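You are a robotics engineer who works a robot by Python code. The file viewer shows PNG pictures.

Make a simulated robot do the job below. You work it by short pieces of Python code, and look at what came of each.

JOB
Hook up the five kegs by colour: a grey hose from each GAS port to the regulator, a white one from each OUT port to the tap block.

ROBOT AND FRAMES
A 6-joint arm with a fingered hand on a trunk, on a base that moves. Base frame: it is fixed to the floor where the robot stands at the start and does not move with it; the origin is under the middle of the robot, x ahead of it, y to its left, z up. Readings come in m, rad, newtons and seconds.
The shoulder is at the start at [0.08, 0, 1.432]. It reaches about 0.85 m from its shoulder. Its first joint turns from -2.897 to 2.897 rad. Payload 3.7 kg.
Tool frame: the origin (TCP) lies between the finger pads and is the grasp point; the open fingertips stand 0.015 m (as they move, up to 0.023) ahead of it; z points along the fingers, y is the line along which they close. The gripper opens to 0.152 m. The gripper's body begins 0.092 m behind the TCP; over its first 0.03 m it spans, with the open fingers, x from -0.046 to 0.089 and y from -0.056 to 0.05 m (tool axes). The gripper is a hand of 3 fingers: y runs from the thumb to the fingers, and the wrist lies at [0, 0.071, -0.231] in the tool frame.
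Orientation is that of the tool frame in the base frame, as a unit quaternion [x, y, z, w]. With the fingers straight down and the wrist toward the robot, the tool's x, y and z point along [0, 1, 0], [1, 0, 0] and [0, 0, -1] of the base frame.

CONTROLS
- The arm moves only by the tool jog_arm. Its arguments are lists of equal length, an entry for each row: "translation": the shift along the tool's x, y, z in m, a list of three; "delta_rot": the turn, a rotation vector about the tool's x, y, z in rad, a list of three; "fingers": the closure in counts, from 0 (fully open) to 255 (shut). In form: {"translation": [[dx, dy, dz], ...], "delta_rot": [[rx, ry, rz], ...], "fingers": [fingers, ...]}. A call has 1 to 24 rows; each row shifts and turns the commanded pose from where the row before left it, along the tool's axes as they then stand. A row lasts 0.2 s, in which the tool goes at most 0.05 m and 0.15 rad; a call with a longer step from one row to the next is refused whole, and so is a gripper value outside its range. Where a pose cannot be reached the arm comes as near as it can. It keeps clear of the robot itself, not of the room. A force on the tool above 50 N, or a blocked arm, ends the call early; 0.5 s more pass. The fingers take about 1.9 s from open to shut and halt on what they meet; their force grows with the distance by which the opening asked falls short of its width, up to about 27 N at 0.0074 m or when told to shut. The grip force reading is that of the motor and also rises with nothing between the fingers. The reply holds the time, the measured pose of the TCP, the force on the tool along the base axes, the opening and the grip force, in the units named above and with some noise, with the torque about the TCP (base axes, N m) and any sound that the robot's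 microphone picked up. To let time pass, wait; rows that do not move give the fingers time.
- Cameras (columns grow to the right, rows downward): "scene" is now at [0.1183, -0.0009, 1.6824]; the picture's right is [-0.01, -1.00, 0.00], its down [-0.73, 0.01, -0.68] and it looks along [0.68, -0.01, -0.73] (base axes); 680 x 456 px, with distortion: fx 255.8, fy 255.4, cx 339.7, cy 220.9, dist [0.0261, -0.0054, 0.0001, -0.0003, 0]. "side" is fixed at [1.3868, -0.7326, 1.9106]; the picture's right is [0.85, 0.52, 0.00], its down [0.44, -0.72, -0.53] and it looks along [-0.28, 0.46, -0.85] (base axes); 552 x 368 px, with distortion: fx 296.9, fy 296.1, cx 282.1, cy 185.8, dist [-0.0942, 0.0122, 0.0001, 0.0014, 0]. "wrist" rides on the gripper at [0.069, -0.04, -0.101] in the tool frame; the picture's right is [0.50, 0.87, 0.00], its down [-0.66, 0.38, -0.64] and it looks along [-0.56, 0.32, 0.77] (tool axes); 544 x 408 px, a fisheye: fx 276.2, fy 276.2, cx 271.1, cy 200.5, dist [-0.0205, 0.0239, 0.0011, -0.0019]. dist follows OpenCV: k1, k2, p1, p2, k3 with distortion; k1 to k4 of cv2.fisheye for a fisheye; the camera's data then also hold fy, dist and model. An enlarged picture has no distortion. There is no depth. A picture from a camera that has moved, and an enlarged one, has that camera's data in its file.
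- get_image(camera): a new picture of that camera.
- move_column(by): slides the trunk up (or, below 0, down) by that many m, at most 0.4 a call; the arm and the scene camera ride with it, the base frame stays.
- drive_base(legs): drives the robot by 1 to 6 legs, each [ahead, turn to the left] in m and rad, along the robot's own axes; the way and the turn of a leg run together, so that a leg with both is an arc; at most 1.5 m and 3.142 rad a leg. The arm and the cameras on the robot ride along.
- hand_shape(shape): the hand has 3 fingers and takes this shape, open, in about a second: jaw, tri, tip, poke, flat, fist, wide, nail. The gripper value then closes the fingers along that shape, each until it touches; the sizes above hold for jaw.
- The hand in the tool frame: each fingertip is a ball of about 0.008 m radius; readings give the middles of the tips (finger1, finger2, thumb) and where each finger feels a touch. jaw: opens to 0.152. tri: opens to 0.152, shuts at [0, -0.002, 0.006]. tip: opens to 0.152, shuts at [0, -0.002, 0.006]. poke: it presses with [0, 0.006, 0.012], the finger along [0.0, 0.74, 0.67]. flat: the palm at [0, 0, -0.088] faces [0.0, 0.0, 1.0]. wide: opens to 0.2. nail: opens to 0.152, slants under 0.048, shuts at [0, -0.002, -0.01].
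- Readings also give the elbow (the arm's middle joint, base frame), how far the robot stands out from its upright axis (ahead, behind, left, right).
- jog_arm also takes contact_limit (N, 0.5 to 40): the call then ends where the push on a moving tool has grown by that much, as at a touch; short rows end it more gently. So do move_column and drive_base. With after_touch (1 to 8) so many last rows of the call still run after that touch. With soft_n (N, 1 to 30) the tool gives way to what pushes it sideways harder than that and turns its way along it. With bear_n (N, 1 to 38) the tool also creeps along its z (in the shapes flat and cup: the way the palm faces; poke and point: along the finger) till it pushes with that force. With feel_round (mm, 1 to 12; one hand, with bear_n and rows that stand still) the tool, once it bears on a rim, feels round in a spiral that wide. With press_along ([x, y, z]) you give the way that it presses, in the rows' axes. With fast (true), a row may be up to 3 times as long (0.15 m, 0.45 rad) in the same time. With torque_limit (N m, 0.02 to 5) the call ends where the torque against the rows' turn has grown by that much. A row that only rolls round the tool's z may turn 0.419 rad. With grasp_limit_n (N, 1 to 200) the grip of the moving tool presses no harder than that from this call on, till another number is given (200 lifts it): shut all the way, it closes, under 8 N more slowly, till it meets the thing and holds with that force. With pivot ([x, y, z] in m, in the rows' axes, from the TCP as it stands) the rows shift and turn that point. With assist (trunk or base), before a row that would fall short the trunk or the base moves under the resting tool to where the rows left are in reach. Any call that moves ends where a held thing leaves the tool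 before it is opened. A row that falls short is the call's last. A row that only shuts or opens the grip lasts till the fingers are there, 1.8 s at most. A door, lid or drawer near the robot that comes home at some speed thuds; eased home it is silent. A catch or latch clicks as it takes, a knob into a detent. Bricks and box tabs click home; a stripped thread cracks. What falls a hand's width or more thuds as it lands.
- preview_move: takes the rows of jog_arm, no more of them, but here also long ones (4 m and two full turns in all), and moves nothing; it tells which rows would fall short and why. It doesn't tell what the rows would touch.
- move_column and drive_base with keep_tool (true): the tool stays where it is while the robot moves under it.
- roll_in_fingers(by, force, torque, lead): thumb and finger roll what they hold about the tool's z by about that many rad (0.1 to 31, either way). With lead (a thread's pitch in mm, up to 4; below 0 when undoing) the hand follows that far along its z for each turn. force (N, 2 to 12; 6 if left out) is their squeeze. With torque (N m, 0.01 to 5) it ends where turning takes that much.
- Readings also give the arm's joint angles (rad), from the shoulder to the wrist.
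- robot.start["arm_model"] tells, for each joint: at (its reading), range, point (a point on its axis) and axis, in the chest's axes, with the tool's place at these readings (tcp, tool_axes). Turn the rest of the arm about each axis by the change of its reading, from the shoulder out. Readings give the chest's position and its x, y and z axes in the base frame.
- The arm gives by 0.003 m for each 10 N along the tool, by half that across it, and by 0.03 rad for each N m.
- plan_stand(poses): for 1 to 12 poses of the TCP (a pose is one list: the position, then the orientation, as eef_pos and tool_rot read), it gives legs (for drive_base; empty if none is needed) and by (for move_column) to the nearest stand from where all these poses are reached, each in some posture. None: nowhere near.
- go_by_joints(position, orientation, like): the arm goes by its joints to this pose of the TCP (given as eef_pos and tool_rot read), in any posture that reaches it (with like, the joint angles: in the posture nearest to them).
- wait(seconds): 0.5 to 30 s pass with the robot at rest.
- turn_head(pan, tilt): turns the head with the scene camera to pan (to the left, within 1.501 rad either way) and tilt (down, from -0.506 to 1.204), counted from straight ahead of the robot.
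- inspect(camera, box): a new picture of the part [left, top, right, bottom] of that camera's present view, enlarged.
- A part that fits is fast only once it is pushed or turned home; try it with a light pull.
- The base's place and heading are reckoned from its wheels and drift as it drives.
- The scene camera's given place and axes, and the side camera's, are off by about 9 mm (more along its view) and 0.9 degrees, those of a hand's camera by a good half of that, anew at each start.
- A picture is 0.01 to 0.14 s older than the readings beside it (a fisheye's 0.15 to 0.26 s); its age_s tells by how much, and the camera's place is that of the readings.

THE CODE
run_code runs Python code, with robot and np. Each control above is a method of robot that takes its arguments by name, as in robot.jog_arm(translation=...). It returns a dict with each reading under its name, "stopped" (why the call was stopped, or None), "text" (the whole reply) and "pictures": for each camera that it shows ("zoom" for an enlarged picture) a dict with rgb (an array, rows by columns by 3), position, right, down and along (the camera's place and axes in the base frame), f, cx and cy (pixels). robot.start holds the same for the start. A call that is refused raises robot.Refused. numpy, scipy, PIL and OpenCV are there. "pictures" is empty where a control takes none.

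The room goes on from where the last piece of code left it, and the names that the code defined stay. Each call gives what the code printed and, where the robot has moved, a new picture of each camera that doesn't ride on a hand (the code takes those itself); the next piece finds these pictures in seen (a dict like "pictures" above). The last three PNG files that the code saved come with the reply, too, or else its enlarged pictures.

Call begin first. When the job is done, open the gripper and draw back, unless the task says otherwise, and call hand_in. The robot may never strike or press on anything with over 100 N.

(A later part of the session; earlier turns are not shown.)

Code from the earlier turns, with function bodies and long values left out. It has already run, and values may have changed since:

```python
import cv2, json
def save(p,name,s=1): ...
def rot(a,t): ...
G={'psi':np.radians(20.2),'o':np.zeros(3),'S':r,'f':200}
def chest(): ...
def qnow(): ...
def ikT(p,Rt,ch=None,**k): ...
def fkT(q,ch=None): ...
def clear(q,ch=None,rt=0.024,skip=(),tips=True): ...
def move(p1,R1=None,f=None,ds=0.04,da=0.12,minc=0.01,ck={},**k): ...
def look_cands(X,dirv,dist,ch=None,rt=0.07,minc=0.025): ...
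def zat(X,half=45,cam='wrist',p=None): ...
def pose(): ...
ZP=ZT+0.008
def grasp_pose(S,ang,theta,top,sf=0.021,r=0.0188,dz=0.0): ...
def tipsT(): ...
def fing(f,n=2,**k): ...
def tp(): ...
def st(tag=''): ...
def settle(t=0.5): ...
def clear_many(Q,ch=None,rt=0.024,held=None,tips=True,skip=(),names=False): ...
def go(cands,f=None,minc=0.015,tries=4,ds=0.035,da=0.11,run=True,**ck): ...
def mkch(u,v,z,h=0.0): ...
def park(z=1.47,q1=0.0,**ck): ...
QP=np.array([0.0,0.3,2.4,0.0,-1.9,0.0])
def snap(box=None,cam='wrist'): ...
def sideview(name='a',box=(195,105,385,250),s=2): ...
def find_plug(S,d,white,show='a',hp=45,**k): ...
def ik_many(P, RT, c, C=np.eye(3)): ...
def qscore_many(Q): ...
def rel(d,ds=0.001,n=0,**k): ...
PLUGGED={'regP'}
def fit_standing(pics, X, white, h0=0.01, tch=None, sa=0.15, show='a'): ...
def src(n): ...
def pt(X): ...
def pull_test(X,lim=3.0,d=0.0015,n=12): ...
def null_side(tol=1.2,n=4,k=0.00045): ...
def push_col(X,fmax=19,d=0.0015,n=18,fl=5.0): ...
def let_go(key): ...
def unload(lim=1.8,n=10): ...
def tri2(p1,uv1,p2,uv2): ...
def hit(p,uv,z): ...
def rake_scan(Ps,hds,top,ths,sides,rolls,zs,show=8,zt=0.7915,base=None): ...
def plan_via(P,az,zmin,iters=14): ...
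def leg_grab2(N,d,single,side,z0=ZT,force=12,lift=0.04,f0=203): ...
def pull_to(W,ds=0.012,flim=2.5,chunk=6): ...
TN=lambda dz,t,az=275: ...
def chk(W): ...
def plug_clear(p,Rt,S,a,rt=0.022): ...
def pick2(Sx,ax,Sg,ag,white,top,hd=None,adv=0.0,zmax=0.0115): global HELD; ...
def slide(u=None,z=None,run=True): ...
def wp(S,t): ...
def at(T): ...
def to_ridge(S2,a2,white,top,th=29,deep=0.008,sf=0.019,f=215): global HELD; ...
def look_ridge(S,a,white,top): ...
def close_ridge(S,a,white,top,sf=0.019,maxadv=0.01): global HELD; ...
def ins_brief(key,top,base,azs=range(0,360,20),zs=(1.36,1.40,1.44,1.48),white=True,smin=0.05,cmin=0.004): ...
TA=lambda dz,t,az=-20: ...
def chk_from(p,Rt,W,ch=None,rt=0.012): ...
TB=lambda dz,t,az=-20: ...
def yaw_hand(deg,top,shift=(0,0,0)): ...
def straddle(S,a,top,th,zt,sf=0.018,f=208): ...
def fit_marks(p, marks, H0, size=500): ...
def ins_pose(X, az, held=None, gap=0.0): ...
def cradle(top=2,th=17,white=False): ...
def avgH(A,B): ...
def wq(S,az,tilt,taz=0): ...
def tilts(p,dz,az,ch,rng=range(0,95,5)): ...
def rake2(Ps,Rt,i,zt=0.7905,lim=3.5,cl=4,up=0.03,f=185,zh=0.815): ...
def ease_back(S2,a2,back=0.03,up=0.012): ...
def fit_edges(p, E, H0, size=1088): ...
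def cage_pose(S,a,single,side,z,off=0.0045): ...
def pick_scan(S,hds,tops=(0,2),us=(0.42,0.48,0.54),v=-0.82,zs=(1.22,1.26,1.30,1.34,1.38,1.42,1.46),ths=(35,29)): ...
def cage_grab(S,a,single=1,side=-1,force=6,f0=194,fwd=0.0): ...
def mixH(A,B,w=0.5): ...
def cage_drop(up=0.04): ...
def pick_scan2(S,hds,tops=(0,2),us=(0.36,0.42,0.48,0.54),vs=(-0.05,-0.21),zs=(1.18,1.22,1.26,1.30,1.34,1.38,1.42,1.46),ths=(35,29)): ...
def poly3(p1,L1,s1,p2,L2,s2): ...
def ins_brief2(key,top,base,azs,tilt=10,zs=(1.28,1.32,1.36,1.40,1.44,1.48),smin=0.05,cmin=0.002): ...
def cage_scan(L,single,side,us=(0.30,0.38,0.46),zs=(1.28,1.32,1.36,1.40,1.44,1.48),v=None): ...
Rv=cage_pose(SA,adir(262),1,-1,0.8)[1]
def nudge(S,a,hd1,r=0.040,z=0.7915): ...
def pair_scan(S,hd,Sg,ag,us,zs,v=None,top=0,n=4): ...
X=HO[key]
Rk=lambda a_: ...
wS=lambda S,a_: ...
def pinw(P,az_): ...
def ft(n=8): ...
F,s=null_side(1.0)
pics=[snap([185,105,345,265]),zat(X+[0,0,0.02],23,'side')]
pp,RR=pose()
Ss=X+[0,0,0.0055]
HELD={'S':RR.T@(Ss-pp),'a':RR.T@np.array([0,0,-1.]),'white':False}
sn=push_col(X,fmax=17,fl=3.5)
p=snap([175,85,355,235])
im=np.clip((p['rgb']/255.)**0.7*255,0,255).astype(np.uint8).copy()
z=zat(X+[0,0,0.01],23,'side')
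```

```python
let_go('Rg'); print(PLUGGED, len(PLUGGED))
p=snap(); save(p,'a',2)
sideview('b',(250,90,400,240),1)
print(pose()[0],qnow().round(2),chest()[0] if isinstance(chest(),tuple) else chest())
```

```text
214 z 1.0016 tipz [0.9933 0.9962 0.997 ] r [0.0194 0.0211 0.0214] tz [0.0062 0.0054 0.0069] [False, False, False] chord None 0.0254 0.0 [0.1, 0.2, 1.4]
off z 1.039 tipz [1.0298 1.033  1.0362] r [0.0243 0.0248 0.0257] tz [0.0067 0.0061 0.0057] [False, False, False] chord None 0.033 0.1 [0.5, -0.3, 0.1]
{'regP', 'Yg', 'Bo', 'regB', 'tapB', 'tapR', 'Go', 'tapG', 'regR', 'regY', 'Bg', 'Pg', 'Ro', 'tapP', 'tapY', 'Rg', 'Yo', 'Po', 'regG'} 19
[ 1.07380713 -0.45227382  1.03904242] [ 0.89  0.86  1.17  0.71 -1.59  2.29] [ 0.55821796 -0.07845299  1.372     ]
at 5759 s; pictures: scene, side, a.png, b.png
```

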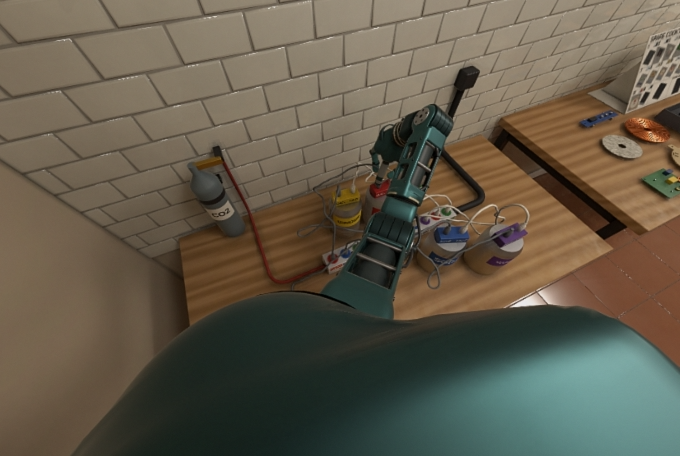

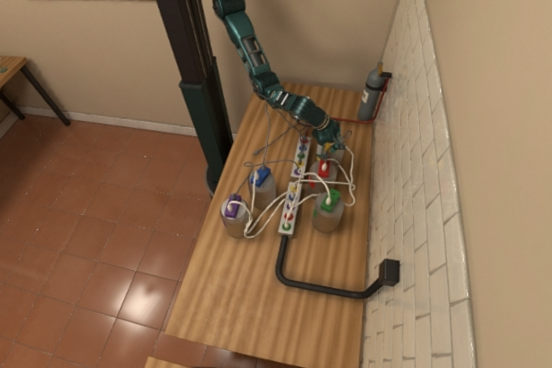

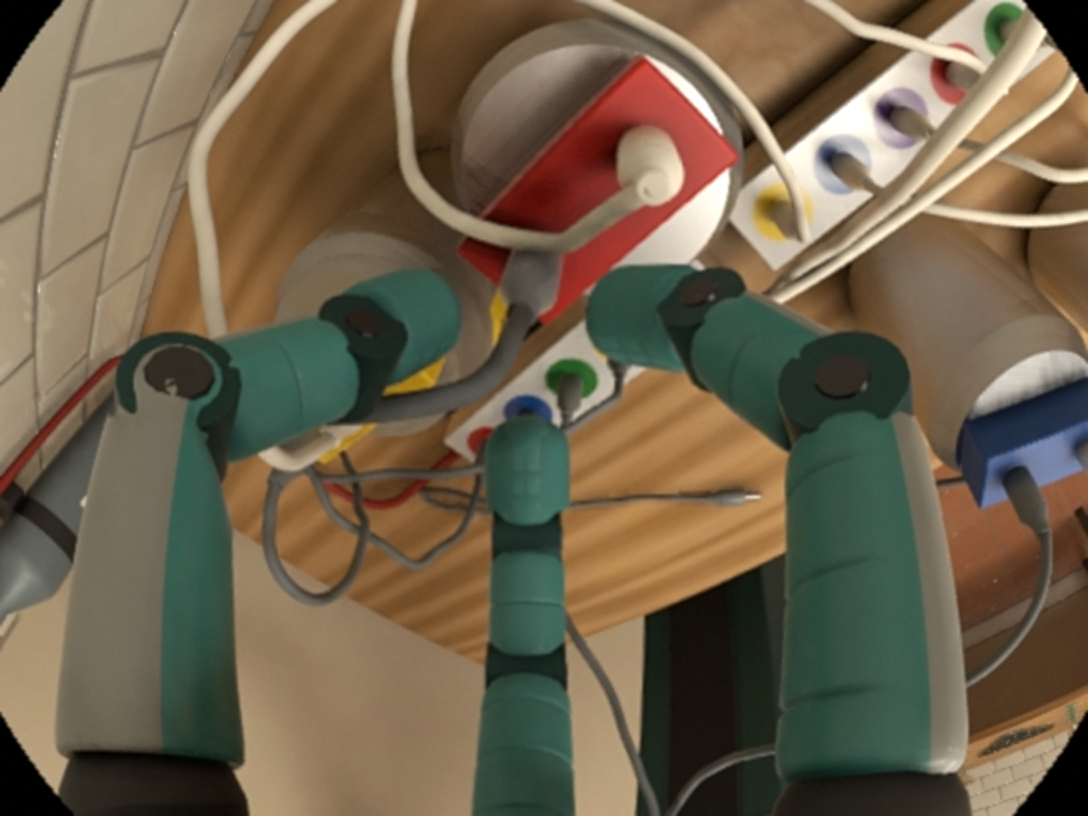

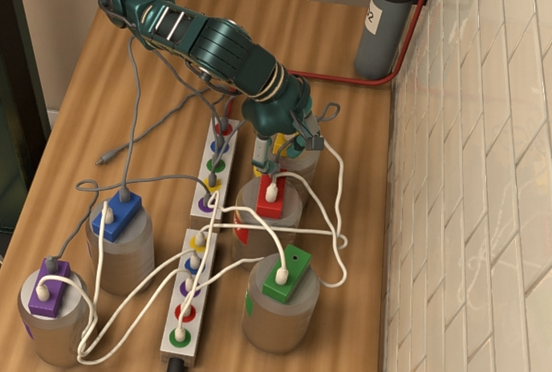

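```python
fing(180)
r=rel([0,0,0.05],0.006,contact_limit=2.5); st('up')
r=rel([-0.01,0,0.06],0.008,contact_limit=2.5); st('up')
p=snap(); save(p,'a',2)
sideview('b',(250,80,400,230),2)
```

```text
up z 1.0894 tipz [1.0798 1.0835 1.0867] r [0.0299 0.0301 0.0314] tz [0.0064 0.0058 0.0061] [False, False, False] chord None 0.0442 0.0 [0.3, -0.3, 0.0]
up z 1.1489 tipz [1.1394 1.1431 1.1463] r [0.0299 0.0301 0.0314] tz [0.0064 0.0058 0.0061] [False, False, False] chord None 0.0442 0.0 [-0.2, 0.0, -0.3]
at 5765 s; pictures: scene, side, a.png, b.png
```

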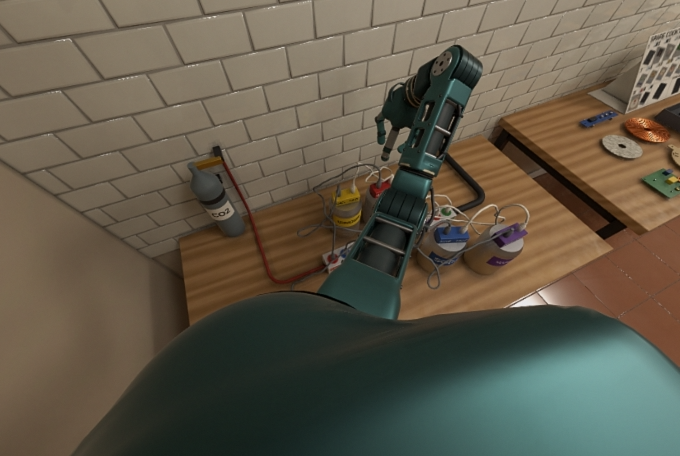

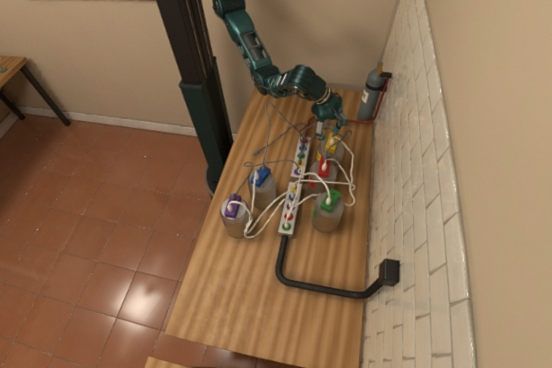

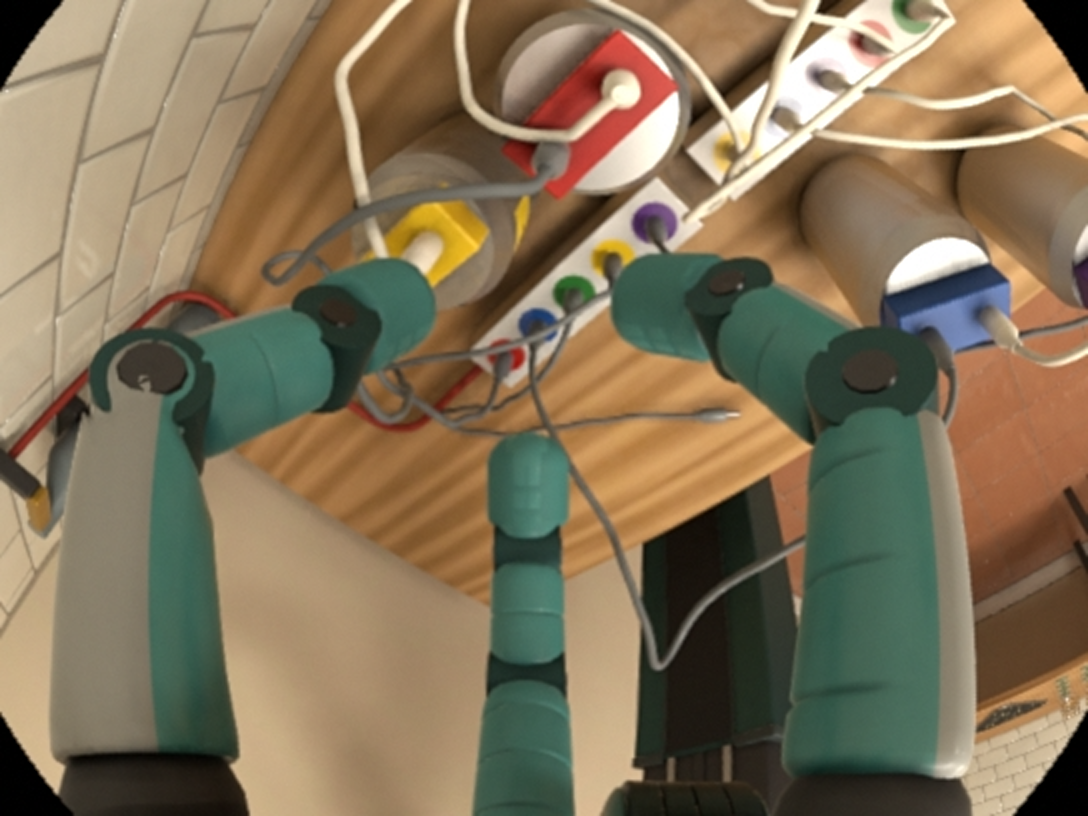

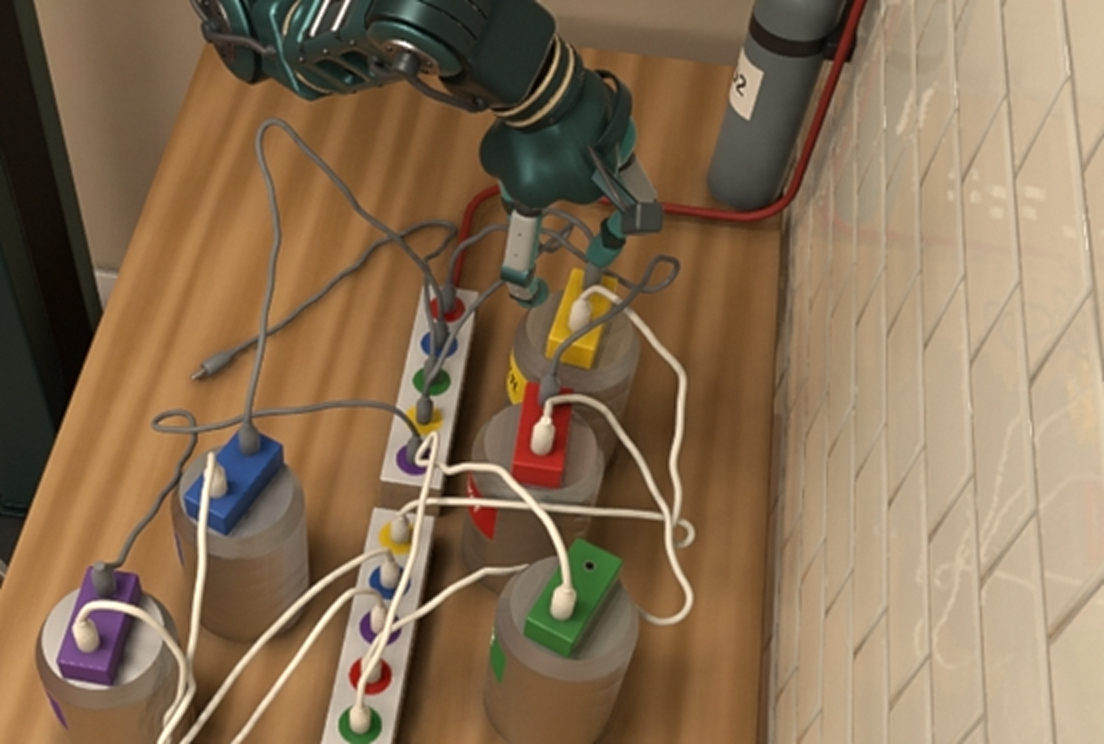

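```python
import linecache
fing(200); HELD_last=HELD
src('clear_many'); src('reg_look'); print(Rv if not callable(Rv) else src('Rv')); print(QP, G.get('canopy'))
rel([-0.02,0,0.05],0.02)
park(1.48); st('parked'); print(pose()[0],qnow().round(2))
```

```text
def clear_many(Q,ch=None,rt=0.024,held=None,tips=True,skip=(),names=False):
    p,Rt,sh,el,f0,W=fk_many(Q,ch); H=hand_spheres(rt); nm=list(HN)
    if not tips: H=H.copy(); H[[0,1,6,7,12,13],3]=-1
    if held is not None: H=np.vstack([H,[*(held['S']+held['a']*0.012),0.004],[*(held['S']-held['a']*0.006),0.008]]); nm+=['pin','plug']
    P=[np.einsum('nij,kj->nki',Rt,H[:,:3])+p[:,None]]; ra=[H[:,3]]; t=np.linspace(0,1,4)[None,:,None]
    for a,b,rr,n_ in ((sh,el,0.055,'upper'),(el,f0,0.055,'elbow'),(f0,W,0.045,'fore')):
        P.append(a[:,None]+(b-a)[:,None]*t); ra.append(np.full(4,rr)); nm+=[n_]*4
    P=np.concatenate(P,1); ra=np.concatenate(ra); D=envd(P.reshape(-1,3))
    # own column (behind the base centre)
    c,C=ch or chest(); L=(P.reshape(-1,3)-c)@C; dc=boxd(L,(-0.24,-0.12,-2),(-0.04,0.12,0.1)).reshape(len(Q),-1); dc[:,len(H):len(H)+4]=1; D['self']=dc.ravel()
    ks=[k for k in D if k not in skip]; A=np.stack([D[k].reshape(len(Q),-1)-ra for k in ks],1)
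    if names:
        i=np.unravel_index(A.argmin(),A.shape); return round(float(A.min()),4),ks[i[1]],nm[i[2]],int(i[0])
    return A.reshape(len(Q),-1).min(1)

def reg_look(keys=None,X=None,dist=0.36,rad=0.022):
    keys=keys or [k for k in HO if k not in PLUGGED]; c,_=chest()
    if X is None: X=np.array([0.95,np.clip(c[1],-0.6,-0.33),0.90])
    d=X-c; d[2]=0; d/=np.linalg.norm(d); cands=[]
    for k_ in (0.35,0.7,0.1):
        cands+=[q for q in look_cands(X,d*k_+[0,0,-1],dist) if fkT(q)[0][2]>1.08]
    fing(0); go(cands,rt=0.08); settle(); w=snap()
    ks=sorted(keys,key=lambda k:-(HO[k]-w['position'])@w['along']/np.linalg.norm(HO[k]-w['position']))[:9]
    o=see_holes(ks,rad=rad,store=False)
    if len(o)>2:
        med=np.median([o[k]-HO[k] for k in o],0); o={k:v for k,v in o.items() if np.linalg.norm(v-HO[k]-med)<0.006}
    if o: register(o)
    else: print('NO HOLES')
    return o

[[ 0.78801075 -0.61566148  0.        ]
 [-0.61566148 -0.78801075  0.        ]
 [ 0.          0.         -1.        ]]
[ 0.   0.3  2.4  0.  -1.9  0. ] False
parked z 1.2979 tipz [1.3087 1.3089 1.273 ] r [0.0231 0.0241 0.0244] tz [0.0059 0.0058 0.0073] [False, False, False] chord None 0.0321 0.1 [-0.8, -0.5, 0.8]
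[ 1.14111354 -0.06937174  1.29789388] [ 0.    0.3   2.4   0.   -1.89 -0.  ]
at 5776 s; pictures: scene, side
```

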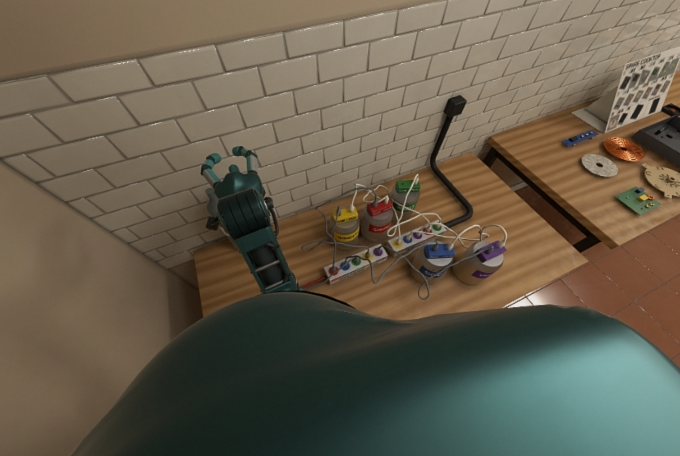

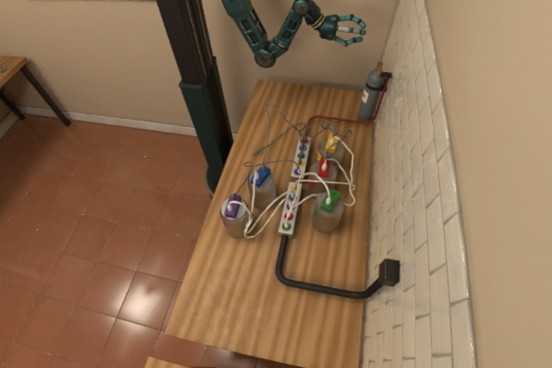

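```python
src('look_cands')
S1=snap((235,95,385,195),'side'); save(S1,'b',2)
fing(0)
def look_at(Xl,d,dist=0.34,zmin=1.10):
    c=[q for q in look_cands(np.array(Xl),np.array(d,float),dist) if fkT(q)[0][2]>zmin]
    go(c,rt=0.08); settle(); return snap()
W1=look_at([1.0,-0.14,0.82],[0.25,-0.35,-1],dist=0.40); save(W1,'a',2); print(W1['position'],pose()[0])
```

```text
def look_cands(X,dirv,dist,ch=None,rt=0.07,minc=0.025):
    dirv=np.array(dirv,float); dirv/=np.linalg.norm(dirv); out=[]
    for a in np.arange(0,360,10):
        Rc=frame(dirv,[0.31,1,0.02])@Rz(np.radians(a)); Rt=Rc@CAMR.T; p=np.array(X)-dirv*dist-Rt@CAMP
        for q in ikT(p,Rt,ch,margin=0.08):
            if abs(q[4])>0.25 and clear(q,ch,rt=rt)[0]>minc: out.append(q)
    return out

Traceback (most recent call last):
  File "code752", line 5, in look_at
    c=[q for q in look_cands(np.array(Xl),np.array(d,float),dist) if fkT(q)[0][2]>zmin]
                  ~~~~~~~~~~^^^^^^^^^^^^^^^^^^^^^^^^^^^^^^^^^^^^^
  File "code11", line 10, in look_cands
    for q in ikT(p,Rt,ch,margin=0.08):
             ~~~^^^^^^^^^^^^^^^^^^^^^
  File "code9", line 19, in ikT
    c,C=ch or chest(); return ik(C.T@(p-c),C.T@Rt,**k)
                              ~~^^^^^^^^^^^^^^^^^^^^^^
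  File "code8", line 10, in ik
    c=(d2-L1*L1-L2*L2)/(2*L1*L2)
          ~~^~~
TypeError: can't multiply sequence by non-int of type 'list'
at 5778 s; pictures: scene, side, b.png
```

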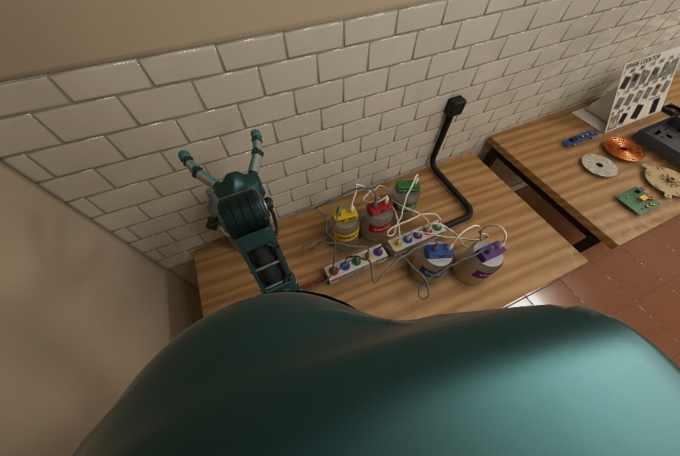

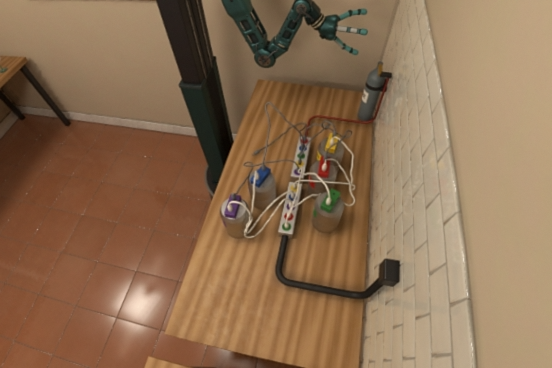

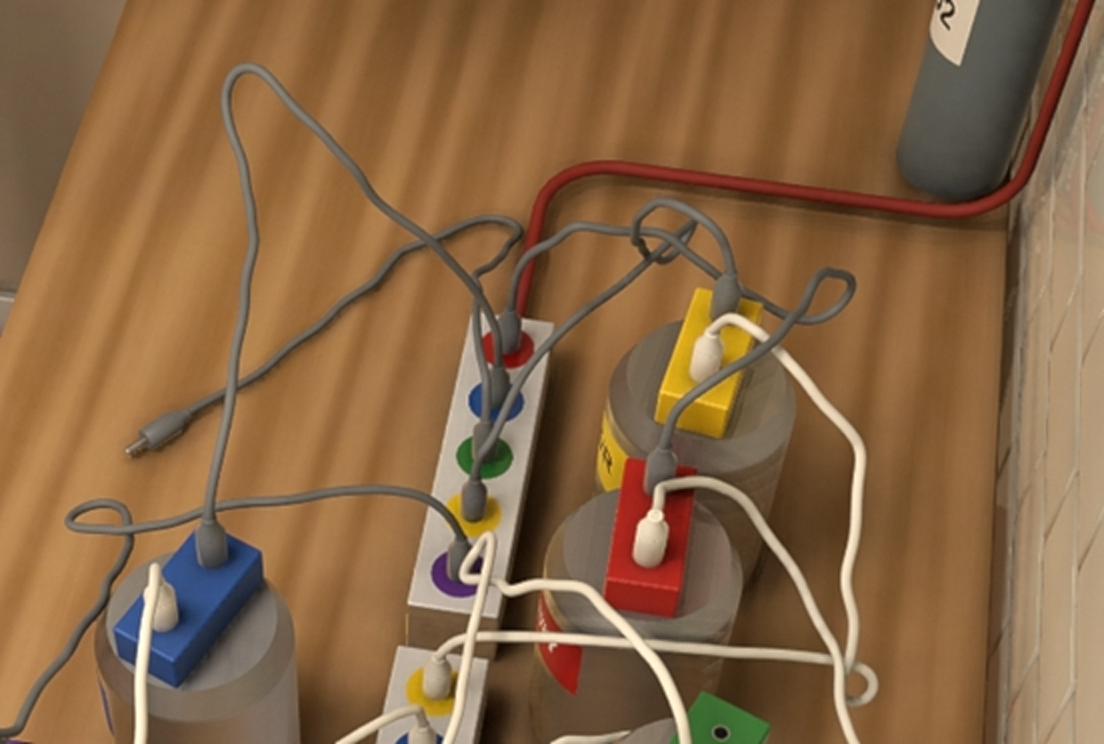

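```python
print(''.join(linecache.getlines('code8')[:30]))
import types,dis
mine={'L1','L2','D','P','Q','F','T','sT','S1','W1','pw','ps','p','z','r','e','i','im','h','c','u','v','x','y','zc','d','ok','sn','ims','Xp','pp','RR','Ss','as_','pics','a2','p0','R0','p1','R1','p2','R2','path','qs','wv','n','uv','q','H1','ft','look_at','s','z_'}
def gl(co):
    s_={i_.argval for i_ in dis.get_instructions(co) if i_.opname in('LOAD_GLOBAL',)}
    for k in co.co_consts:
        if isinstance(k,types.CodeType): s_|=gl(k)
    return s_
for nm,fn in list(globals().items()):
    if isinstance(fn,types.FunctionType) and fn.__code__.co_filename.startswith('code'):
        c_=gl(fn.__code__)&mine
        if c_: print(nm,c_)
```

```text
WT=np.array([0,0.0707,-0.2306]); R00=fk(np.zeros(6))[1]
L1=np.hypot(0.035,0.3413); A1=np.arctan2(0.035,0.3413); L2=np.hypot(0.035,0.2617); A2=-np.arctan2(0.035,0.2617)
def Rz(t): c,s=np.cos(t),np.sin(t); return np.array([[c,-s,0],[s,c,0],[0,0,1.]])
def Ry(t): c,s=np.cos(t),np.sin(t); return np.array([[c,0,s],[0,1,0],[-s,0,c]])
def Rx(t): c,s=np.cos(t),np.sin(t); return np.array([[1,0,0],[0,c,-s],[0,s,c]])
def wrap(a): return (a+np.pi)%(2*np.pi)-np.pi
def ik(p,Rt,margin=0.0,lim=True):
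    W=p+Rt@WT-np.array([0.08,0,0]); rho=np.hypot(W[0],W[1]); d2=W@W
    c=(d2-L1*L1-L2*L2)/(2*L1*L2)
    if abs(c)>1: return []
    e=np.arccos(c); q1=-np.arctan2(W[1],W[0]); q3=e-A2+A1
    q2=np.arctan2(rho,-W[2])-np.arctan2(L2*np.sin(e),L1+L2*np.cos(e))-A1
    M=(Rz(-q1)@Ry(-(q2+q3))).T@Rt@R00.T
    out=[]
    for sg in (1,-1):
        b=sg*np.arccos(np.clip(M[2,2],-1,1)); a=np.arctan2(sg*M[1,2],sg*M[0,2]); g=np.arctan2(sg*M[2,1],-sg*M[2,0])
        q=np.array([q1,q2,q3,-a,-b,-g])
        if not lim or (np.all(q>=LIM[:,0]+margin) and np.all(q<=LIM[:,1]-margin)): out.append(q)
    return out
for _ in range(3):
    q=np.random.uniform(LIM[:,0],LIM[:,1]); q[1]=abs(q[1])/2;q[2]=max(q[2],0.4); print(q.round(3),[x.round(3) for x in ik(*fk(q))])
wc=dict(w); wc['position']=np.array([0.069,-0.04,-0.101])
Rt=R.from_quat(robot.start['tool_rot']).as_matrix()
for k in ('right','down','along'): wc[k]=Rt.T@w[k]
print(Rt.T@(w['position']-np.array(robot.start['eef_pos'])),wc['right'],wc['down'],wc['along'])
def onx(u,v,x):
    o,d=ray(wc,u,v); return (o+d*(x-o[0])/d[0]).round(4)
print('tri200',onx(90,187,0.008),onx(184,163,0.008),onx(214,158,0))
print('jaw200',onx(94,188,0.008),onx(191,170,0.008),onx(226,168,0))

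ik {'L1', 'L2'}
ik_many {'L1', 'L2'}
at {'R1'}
at 5778 s; pictures: none, as the robot has not moved
```

```python
L1=np.hypot(0.035,0.3413); L2=np.hypot(0.035,0.2617)
print(qnow().round(3),[q_.round(3) for q_ in ikT(*pose())])
Wa=look_at([1.0,-0.14,0.82],[0.25,-0.35,-1],dist=0.40); save(Wa,'a',2); print(Wa['position'],pose()[0])
```

```text
[ 0.000e+00  2.950e-01  2.400e+00  2.000e-03 -1.892e+00 -2.000e-03] [array([ 1.000e-03,  2.970e-01,  2.400e+00,  3.000e-03, -1.894e+00,
       -3.000e-03])]
Traceback (most recent call last):
  File "code754", line 3, in <module>
    Wa=look_at([1.0,-0.14,0.82],[0.25,-0.35,-1],dist=0.40); save(Wa,'a',2); print(Wa['position'],pose()[0])
  File "code752", line 6, in look_at
    go(c,rt=0.08); settle(); return snap()
    ~~^^^^^^^^^^^
  File "code48", line 10, in go
    raise Exception('no way %s'%info)
Exception: no way []
at 5778 s; pictures: none, as the robot has not moved
```

```python
def look_any(Xl,dirs,dists=(0.38,0.33),zmin=1.09):
    for d_ in dirs:
        for di in dists:
            c_=[q_ for q_ in look_cands(np.array(Xl),np.array(d_,float),di) if fkT(q_)[0][2]>zmin and q_[4]<0]
            if c_:
                try: go(c_,rt=0.08); settle(); print('dir',d_,di,pose()[0].round(3)); return snap()
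                except Exception as ex: print(ex)
    print('none')
Wa=look_any([1.02,-0.13,0.82],[[0.3,0,-1],[0.5,0,-1],[0.7,0,-1],[0.1,0,-1]])
if Wa: save(Wa,'a',2)
```

```text
none
at 5778 s; pictures: none, as the robot has not moved
```

```python
Wa=look_any([1.02,-0.13,0.82],[[0.3,0,-1],[0.5,0,-1],[0.1,0,-1],[0.7,0,-1]],dists=(0.40,0.45,0.5),zmin=1.05)
if Wa: save(Wa,'a',2)
else:
    print(len(look_cands(np.array([1.02,-0.13,0.82]),np.array([0.3,0,-1.]),0.4,minc=-1)),chest(),clear(qnow(),rt=0.07))
    print([ (q_.round(2),clear(q_,rt=0.07)) for q_ in look_cands(np.array([1.02,-0.13,0.82]),np.array([0.3,0,-1.]),0.4,minc=-1)][:8])
```

```text
dir [0.3, 0, -1] 0.4 [ 0.944 -0.128  1.08 ]
at 5783 s; pictures: scene, side, a.png
```

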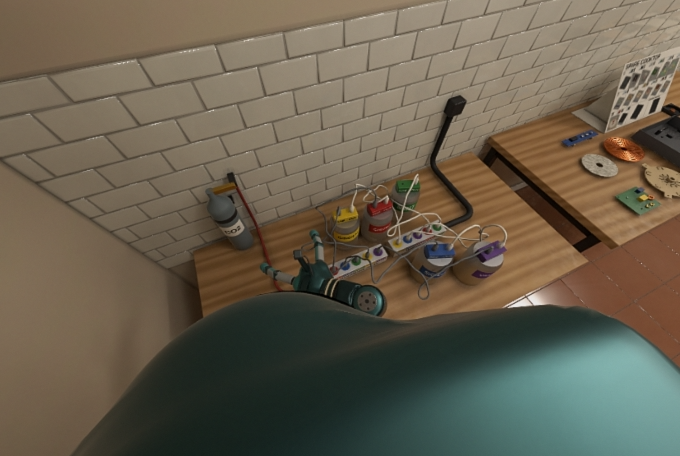

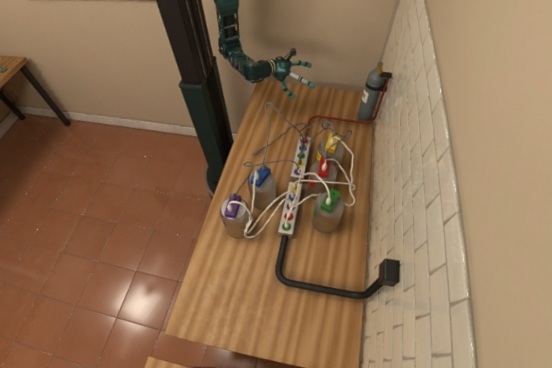

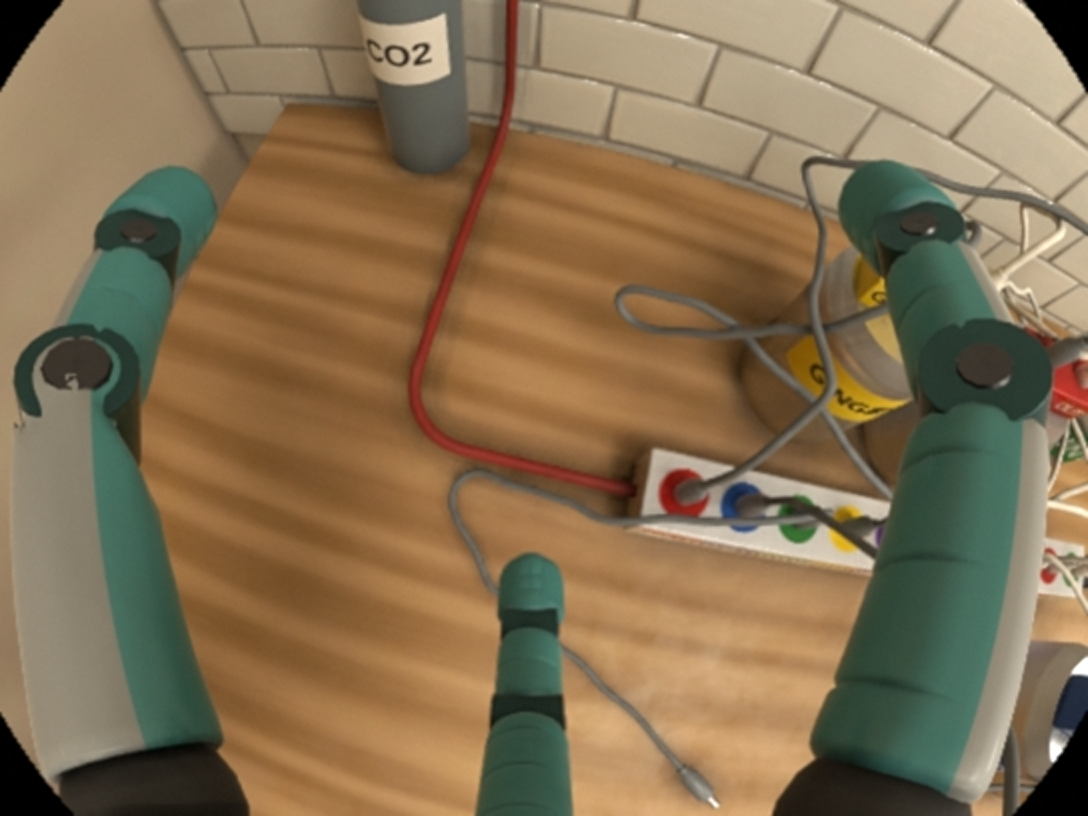

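```python
Za=snap([170,70,350,270])
p_,R_=pose()
move(p_+[0.0,0.13,-0.03],rot(np.array([1.,0,0]),np.radians(-15))@R_,ck={'rt':0.08}); settle()
Wb=snap(); save(Wb,'a',2)
Zb=zat(np.array([1.07,-0.07,0.8]),100)
def redmask(p_):
    im_=p_['rgb'].astype(float); return (im_[...,0]>1.9*im_[...,1])&(im_[...,0]>1.8*im_[...,2])&(im_[...,0]>50)
save(np.hstack([cv2.resize((Za['rgb']*redmask(Za)[...,None]).astype(np.uint8),(500,500)),cv2.resize((Zb['rgb']*redmask(Zb)[...,None]).astype(np.uint8),(500,500))]),'b')
print(Za['position'],Zb['position'])
```

```text
[ 0.90899164 -0.13322414  1.19189248] [ 0.90749709 -0.08468008  1.18349622]
at 5784 s; pictures: scene, side, a.png, b.png
```

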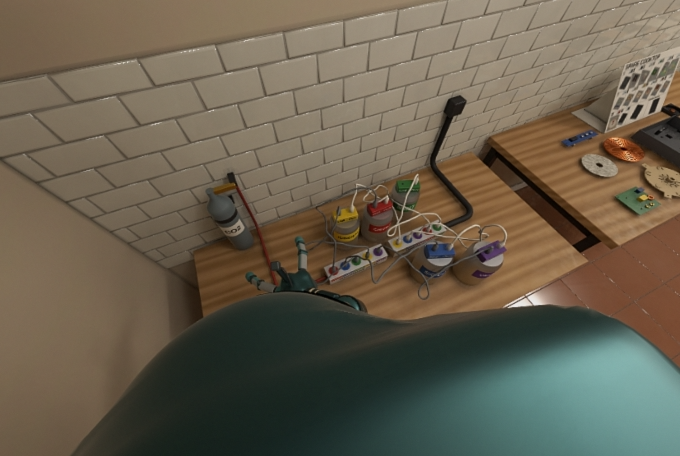

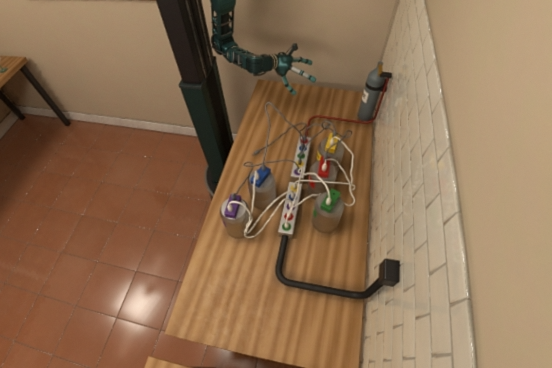

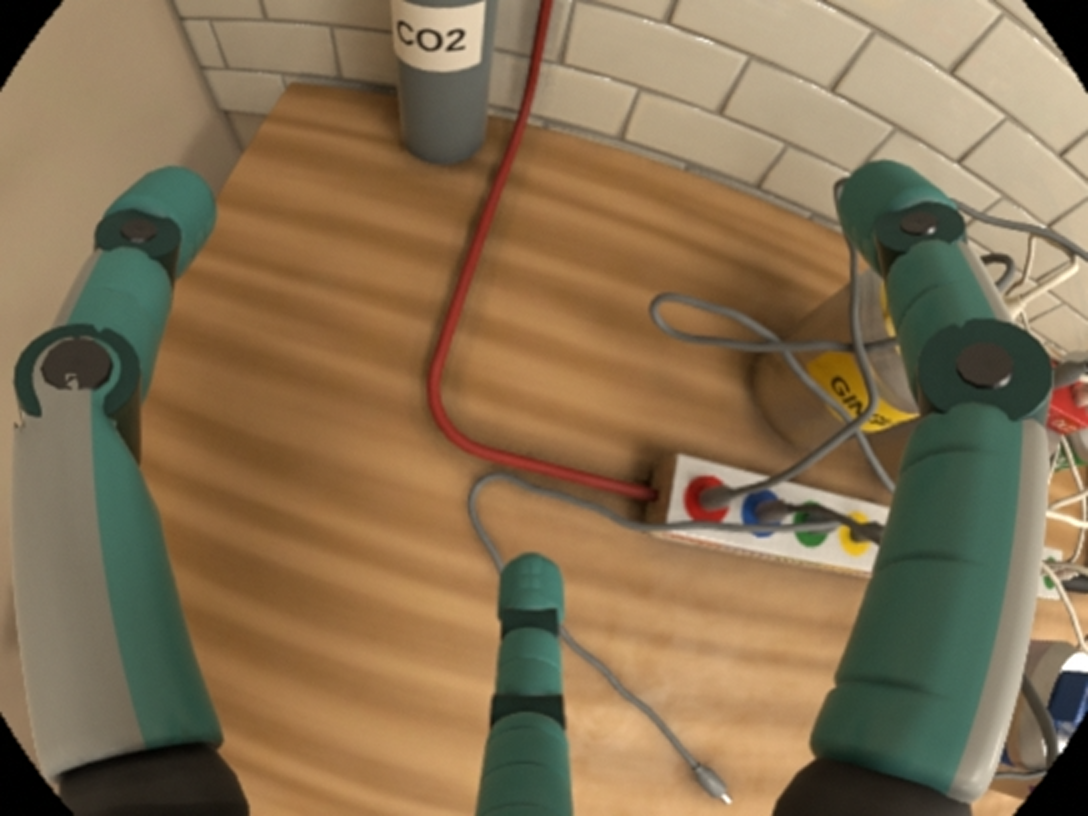

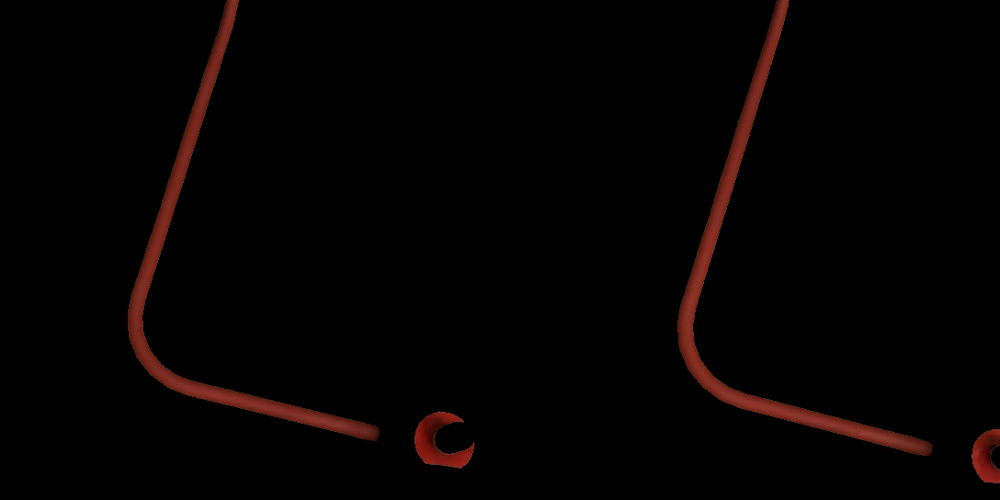

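```python
Sr=snap((295,105,385,165),'side')
def hose_pts(p_,z_):
    m_=redmask(p_) if p_['cam']!='side' else (lambda im_:(im_[...,0]>2.0*im_[...,1])&(im_[...,0]>50))(p_['rgb'].astype(float))
    vv,uu=np.nonzero(m_); k_=np.random.default_rng(0).choice(len(uu),min(len(uu),2500),replace=False)
    return np.array([hit(p_,np.array([a_,b_],float),z_) for a_,b_ in zip(uu[k_],vv[k_])])
for z_ in (0.79,0.80,0.81):
    row=[]
    for p_ in (Za,Zb,Sr):
        A_=hose_pts(p_,z_); a_=A_[(A_[:,0]>1.04)&(A_[:,0]<1.20)&(abs(A_[:,1]+0.04)<0.04)]; f_=np.polyfit(a_[:,0]-1.1,a_[:,1],1); w_=np.std(a_[:,1]-np.polyval(f_,a_[:,0]-1.1))*np.sqrt(12)
        b_=A_[(A_[:,1]>-0.19)&(A_[:,1]<-0.10)&(abs(A_[:,0]-0.98)<0.03)]; g_=np.polyfit(b_[:,1]+0.15,b_[:,0],1)
        row.append((f_.round(4).tolist(),round(w_,4),g_.round(4).tolist()))
    print(z_,row)
```

```text
0.79 [([-0.0143, -0.0307], np.float64(0.0106), [0.0083, 0.9783]), ([-0.013, -0.0316], np.float64(0.0103), [0.0114, 0.9781]), ([-0.0095, -0.0258], np.float64(0.0146), [-0.0213, 0.9777])]
0.8 [([-0.0144, -0.0333], np.float64(0.0103), [0.0075, 0.9765]), ([-0.0149, -0.0331], np.float64(0.0101), [0.0142, 0.9762]), ([-0.0091, -0.0361], np.float64(0.0145), [-0.0117, 0.9782])]
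0.81 [([-0.0129, -0.036], np.float64(0.0099), [0.0085, 0.9748]), ([-0.015, -0.0345], np.float64(0.0099), [0.0136, 0.9744]), ([-0.0089, -0.0464], np.float64(0.0144), [-0.0104, 0.9786])]
at 5784 s; pictures: 7695_zoom.png
```

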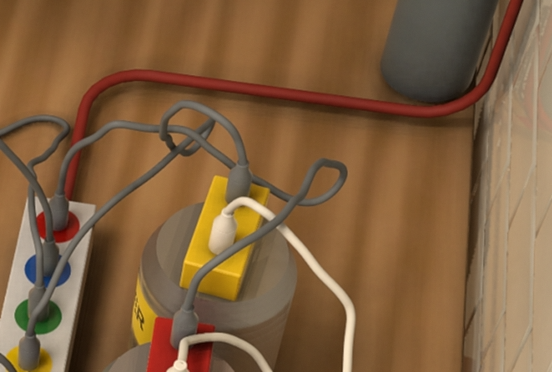

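```python
RH={'z':0.7965,'r':0.005}
def pair_scan2(S,hd,Sg,hg,us,zs,vs,top=0,n=3,zr=0.8013):
    res=[]
    PP=[grasp_pose(S,np.radians(hd),np.radians(35),top,dz=d) for d in (0,0.05)]+[grasp_pose(Sg,np.radians(hg),np.radians(th),top,dz=zr-ZP+d) for th,d in ((29,0),(36,0.025))]
    for v in vs:
      for u in us:
        for z in zs:
            Q=ik_many(np.array([x[0] for x in PP]),np.array([x[1] for x in PP]),np.array([u,v,z])); s=qscore_many(Q).min()
            if not s>0.02 or Q[:,1].min()<-0.32 or np.ptp(Q[:,5])>2.5: continue
            cl=clear_many(Q,mkch(u,v,z),rt=0.02,tips=False,names=True,skip=('table',)); res.append((round(float(min(s,0.3)+25*min(cl[0],0.015)),2),round(float(s),2),round(u,2),v,round(z,2),cl[:3],Q[:,5].round(1).tolist(),Q[0].round(2).tolist()))
    for x in sorted(res,reverse=True)[:n]: print('   ',x)
us=np.arange(0.16,0.58,0.04); zs=np.arange(1.02,1.49,0.04)
for top in (0,1,2):
    print('A top',top); pair_scan2([1.02,0.02],0,[1.10,-0.0325],0,us,zs,(-0.08,-0.21),top)
    print('C top',top); pair_scan2([0.90,-0.17],260,[0.977,-0.17],270,us,zs,(-0.08,-0.21),top)
for top in (0,1,2):
    for base in ((0.575,-0.21),(0.575,-0.30),(0.575,-0.40)): ins_brief2('Gg',top,base,range(0,360,20))
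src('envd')
```

```text
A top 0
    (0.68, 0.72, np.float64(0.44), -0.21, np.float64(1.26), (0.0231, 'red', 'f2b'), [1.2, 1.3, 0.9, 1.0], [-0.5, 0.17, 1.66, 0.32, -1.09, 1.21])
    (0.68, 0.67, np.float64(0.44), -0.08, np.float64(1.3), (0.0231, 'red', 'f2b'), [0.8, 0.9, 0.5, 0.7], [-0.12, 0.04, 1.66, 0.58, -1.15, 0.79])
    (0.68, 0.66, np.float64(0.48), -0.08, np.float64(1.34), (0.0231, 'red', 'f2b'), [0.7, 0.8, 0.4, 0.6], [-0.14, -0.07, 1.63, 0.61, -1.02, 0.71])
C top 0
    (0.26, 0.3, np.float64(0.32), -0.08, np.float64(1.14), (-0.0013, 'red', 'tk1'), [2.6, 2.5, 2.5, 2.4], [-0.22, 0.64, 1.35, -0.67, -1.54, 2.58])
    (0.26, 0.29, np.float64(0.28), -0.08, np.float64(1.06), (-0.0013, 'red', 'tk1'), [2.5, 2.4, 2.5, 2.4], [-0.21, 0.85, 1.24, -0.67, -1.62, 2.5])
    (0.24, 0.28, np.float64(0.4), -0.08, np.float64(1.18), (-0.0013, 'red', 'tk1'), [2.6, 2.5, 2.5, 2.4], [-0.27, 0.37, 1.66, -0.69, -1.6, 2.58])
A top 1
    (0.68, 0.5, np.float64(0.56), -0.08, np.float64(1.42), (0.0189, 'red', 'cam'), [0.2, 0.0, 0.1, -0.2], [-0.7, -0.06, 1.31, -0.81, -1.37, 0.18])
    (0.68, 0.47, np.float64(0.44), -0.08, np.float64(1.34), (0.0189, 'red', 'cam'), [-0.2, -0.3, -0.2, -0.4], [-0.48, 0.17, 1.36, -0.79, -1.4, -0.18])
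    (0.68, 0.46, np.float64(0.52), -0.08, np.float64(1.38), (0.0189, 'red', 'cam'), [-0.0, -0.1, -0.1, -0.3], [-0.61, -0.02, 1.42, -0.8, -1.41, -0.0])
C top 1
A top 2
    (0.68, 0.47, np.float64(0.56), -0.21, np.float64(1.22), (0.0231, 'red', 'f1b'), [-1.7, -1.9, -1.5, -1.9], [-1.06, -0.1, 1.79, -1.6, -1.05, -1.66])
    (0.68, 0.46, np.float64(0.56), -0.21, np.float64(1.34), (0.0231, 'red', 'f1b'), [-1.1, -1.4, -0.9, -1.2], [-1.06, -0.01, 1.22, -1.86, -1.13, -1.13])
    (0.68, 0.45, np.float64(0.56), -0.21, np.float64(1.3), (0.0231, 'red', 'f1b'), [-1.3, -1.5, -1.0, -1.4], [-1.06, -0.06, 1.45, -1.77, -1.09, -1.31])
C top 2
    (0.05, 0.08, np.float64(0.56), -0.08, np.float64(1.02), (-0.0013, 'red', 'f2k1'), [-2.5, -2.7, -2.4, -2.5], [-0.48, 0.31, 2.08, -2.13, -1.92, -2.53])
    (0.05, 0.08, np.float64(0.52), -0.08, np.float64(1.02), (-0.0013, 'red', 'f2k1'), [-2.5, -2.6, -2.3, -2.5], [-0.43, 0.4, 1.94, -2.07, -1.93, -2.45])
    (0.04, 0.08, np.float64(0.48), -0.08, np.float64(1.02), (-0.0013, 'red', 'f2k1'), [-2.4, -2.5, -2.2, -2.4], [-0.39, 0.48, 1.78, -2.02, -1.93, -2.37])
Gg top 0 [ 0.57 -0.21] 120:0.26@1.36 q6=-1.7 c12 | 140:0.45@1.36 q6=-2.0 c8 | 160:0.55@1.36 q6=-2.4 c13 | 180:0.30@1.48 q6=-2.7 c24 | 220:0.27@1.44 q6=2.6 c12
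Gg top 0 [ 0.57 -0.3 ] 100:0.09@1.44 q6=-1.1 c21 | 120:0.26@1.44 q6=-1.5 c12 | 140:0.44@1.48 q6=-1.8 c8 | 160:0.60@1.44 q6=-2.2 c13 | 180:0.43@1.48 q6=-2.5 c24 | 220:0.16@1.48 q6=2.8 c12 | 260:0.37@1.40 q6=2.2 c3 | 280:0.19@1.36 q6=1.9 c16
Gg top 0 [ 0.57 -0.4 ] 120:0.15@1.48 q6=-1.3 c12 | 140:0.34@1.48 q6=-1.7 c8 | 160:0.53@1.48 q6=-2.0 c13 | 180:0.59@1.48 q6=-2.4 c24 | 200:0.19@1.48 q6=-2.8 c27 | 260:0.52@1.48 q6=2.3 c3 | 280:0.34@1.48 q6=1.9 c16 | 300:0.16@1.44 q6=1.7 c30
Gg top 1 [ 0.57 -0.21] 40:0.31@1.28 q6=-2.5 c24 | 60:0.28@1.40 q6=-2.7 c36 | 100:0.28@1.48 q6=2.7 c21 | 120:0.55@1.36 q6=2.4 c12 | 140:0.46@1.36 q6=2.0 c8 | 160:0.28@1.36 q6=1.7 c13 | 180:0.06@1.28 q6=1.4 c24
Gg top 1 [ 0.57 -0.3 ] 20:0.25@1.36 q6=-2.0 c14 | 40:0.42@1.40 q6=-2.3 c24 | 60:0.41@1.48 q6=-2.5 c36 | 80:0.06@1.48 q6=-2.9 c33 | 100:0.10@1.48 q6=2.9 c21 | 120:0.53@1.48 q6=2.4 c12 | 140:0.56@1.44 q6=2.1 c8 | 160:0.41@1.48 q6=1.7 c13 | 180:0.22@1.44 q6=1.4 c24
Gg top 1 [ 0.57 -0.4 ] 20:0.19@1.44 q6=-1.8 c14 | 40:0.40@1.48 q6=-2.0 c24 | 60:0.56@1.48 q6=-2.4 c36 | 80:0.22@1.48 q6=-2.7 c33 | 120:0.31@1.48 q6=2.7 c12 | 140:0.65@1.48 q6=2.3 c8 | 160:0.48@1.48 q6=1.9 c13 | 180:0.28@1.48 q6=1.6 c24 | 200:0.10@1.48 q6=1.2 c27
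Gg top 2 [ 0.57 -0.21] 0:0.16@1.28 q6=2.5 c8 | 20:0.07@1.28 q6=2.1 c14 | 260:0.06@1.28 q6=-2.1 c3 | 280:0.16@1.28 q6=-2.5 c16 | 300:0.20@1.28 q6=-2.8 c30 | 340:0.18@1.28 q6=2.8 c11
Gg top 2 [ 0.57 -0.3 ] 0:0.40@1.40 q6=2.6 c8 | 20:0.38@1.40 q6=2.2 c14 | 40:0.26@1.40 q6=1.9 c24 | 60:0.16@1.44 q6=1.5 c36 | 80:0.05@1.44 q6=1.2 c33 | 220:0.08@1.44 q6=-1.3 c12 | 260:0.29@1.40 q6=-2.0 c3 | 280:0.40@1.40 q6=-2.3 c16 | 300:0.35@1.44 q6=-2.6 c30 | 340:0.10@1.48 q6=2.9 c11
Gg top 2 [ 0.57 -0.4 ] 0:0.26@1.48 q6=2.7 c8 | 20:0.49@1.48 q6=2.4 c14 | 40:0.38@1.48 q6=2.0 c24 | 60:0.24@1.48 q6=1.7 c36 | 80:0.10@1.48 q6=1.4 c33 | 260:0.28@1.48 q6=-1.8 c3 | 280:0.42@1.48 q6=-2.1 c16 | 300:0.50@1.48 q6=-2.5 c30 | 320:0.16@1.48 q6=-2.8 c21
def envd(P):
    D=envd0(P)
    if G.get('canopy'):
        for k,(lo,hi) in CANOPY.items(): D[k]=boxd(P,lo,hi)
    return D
at 5784 s; pictures: none, as the robot has not moved
```

```python
print(p['position'])
print(poly3(p,[(533,375),(545,420),(575,475),(620,560),(645,630),(658,667),(690,615),(740,575),(800,540)],2,S1,[(497,370),(490,310),(440,250),(380,200),(320,135),(265,72),(245,67),(228,90),(240,170),(252,250),(240,350),(225,440),(210,520)],2))
print('apex',tri2(p,np.array([658,667])/2,S1,np.array([245,67])/2))
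print('cord',poly3(Wa,[(760,521),(680,519),(610,519),(550,497),(480,473),(453,495),(470,545),(490,585),(570,652),(630,710),(675,762)],2,S1,[(485,420),(480,340),(477,275),(510,250),(518,230),(495,218),(450,232),(400,255),(375,285),(320,325),(260,372),(190,412)],2))
Sp,ap=find_plug(np.array([0.745,-0.326,ZP]),231,False) if False else (None,None)
print(hit(Wa,np.array([707,797])/2,ZP),hit(Wa,np.array([682,767])/2,ZP))
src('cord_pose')
for single in (0,1,2):
    for side in (-1,1): cage_scan([([0.745,-0.326],231),([0.78,-0.1],280),([0.93,-0.03],355)],single,side,us=(0.30,0.36,0.42,0.48,0.54),v=-0.08)
```

```text
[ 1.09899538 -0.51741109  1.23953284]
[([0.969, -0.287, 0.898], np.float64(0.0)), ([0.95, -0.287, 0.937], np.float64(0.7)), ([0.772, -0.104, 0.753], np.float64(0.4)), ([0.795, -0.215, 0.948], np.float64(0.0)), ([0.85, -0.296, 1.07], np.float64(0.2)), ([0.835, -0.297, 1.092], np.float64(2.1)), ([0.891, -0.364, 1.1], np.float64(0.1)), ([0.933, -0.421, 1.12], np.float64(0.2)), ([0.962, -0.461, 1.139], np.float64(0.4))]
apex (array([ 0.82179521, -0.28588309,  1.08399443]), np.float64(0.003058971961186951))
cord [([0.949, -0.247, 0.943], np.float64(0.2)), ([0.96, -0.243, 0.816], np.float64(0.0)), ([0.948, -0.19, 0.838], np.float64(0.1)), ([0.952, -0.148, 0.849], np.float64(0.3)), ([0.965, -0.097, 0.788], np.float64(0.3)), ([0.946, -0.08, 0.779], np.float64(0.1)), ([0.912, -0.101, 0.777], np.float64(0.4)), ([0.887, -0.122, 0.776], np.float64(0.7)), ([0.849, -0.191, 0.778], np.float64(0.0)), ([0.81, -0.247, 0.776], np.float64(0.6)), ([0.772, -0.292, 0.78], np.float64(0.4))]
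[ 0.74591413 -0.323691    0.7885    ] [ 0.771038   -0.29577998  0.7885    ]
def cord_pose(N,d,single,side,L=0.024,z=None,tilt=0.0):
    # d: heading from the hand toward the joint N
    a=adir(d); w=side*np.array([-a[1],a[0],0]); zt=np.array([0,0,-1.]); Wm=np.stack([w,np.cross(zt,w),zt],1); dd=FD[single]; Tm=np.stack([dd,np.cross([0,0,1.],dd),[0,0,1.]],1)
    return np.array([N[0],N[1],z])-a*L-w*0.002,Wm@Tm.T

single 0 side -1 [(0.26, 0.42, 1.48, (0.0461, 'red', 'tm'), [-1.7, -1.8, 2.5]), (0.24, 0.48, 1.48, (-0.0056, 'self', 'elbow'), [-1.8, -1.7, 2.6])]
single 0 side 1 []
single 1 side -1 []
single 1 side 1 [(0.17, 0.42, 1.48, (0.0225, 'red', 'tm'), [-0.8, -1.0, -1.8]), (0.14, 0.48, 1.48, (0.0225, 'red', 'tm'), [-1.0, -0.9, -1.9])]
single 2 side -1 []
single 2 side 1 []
at 5784 s; pictures: none, as the robot has not moved
```

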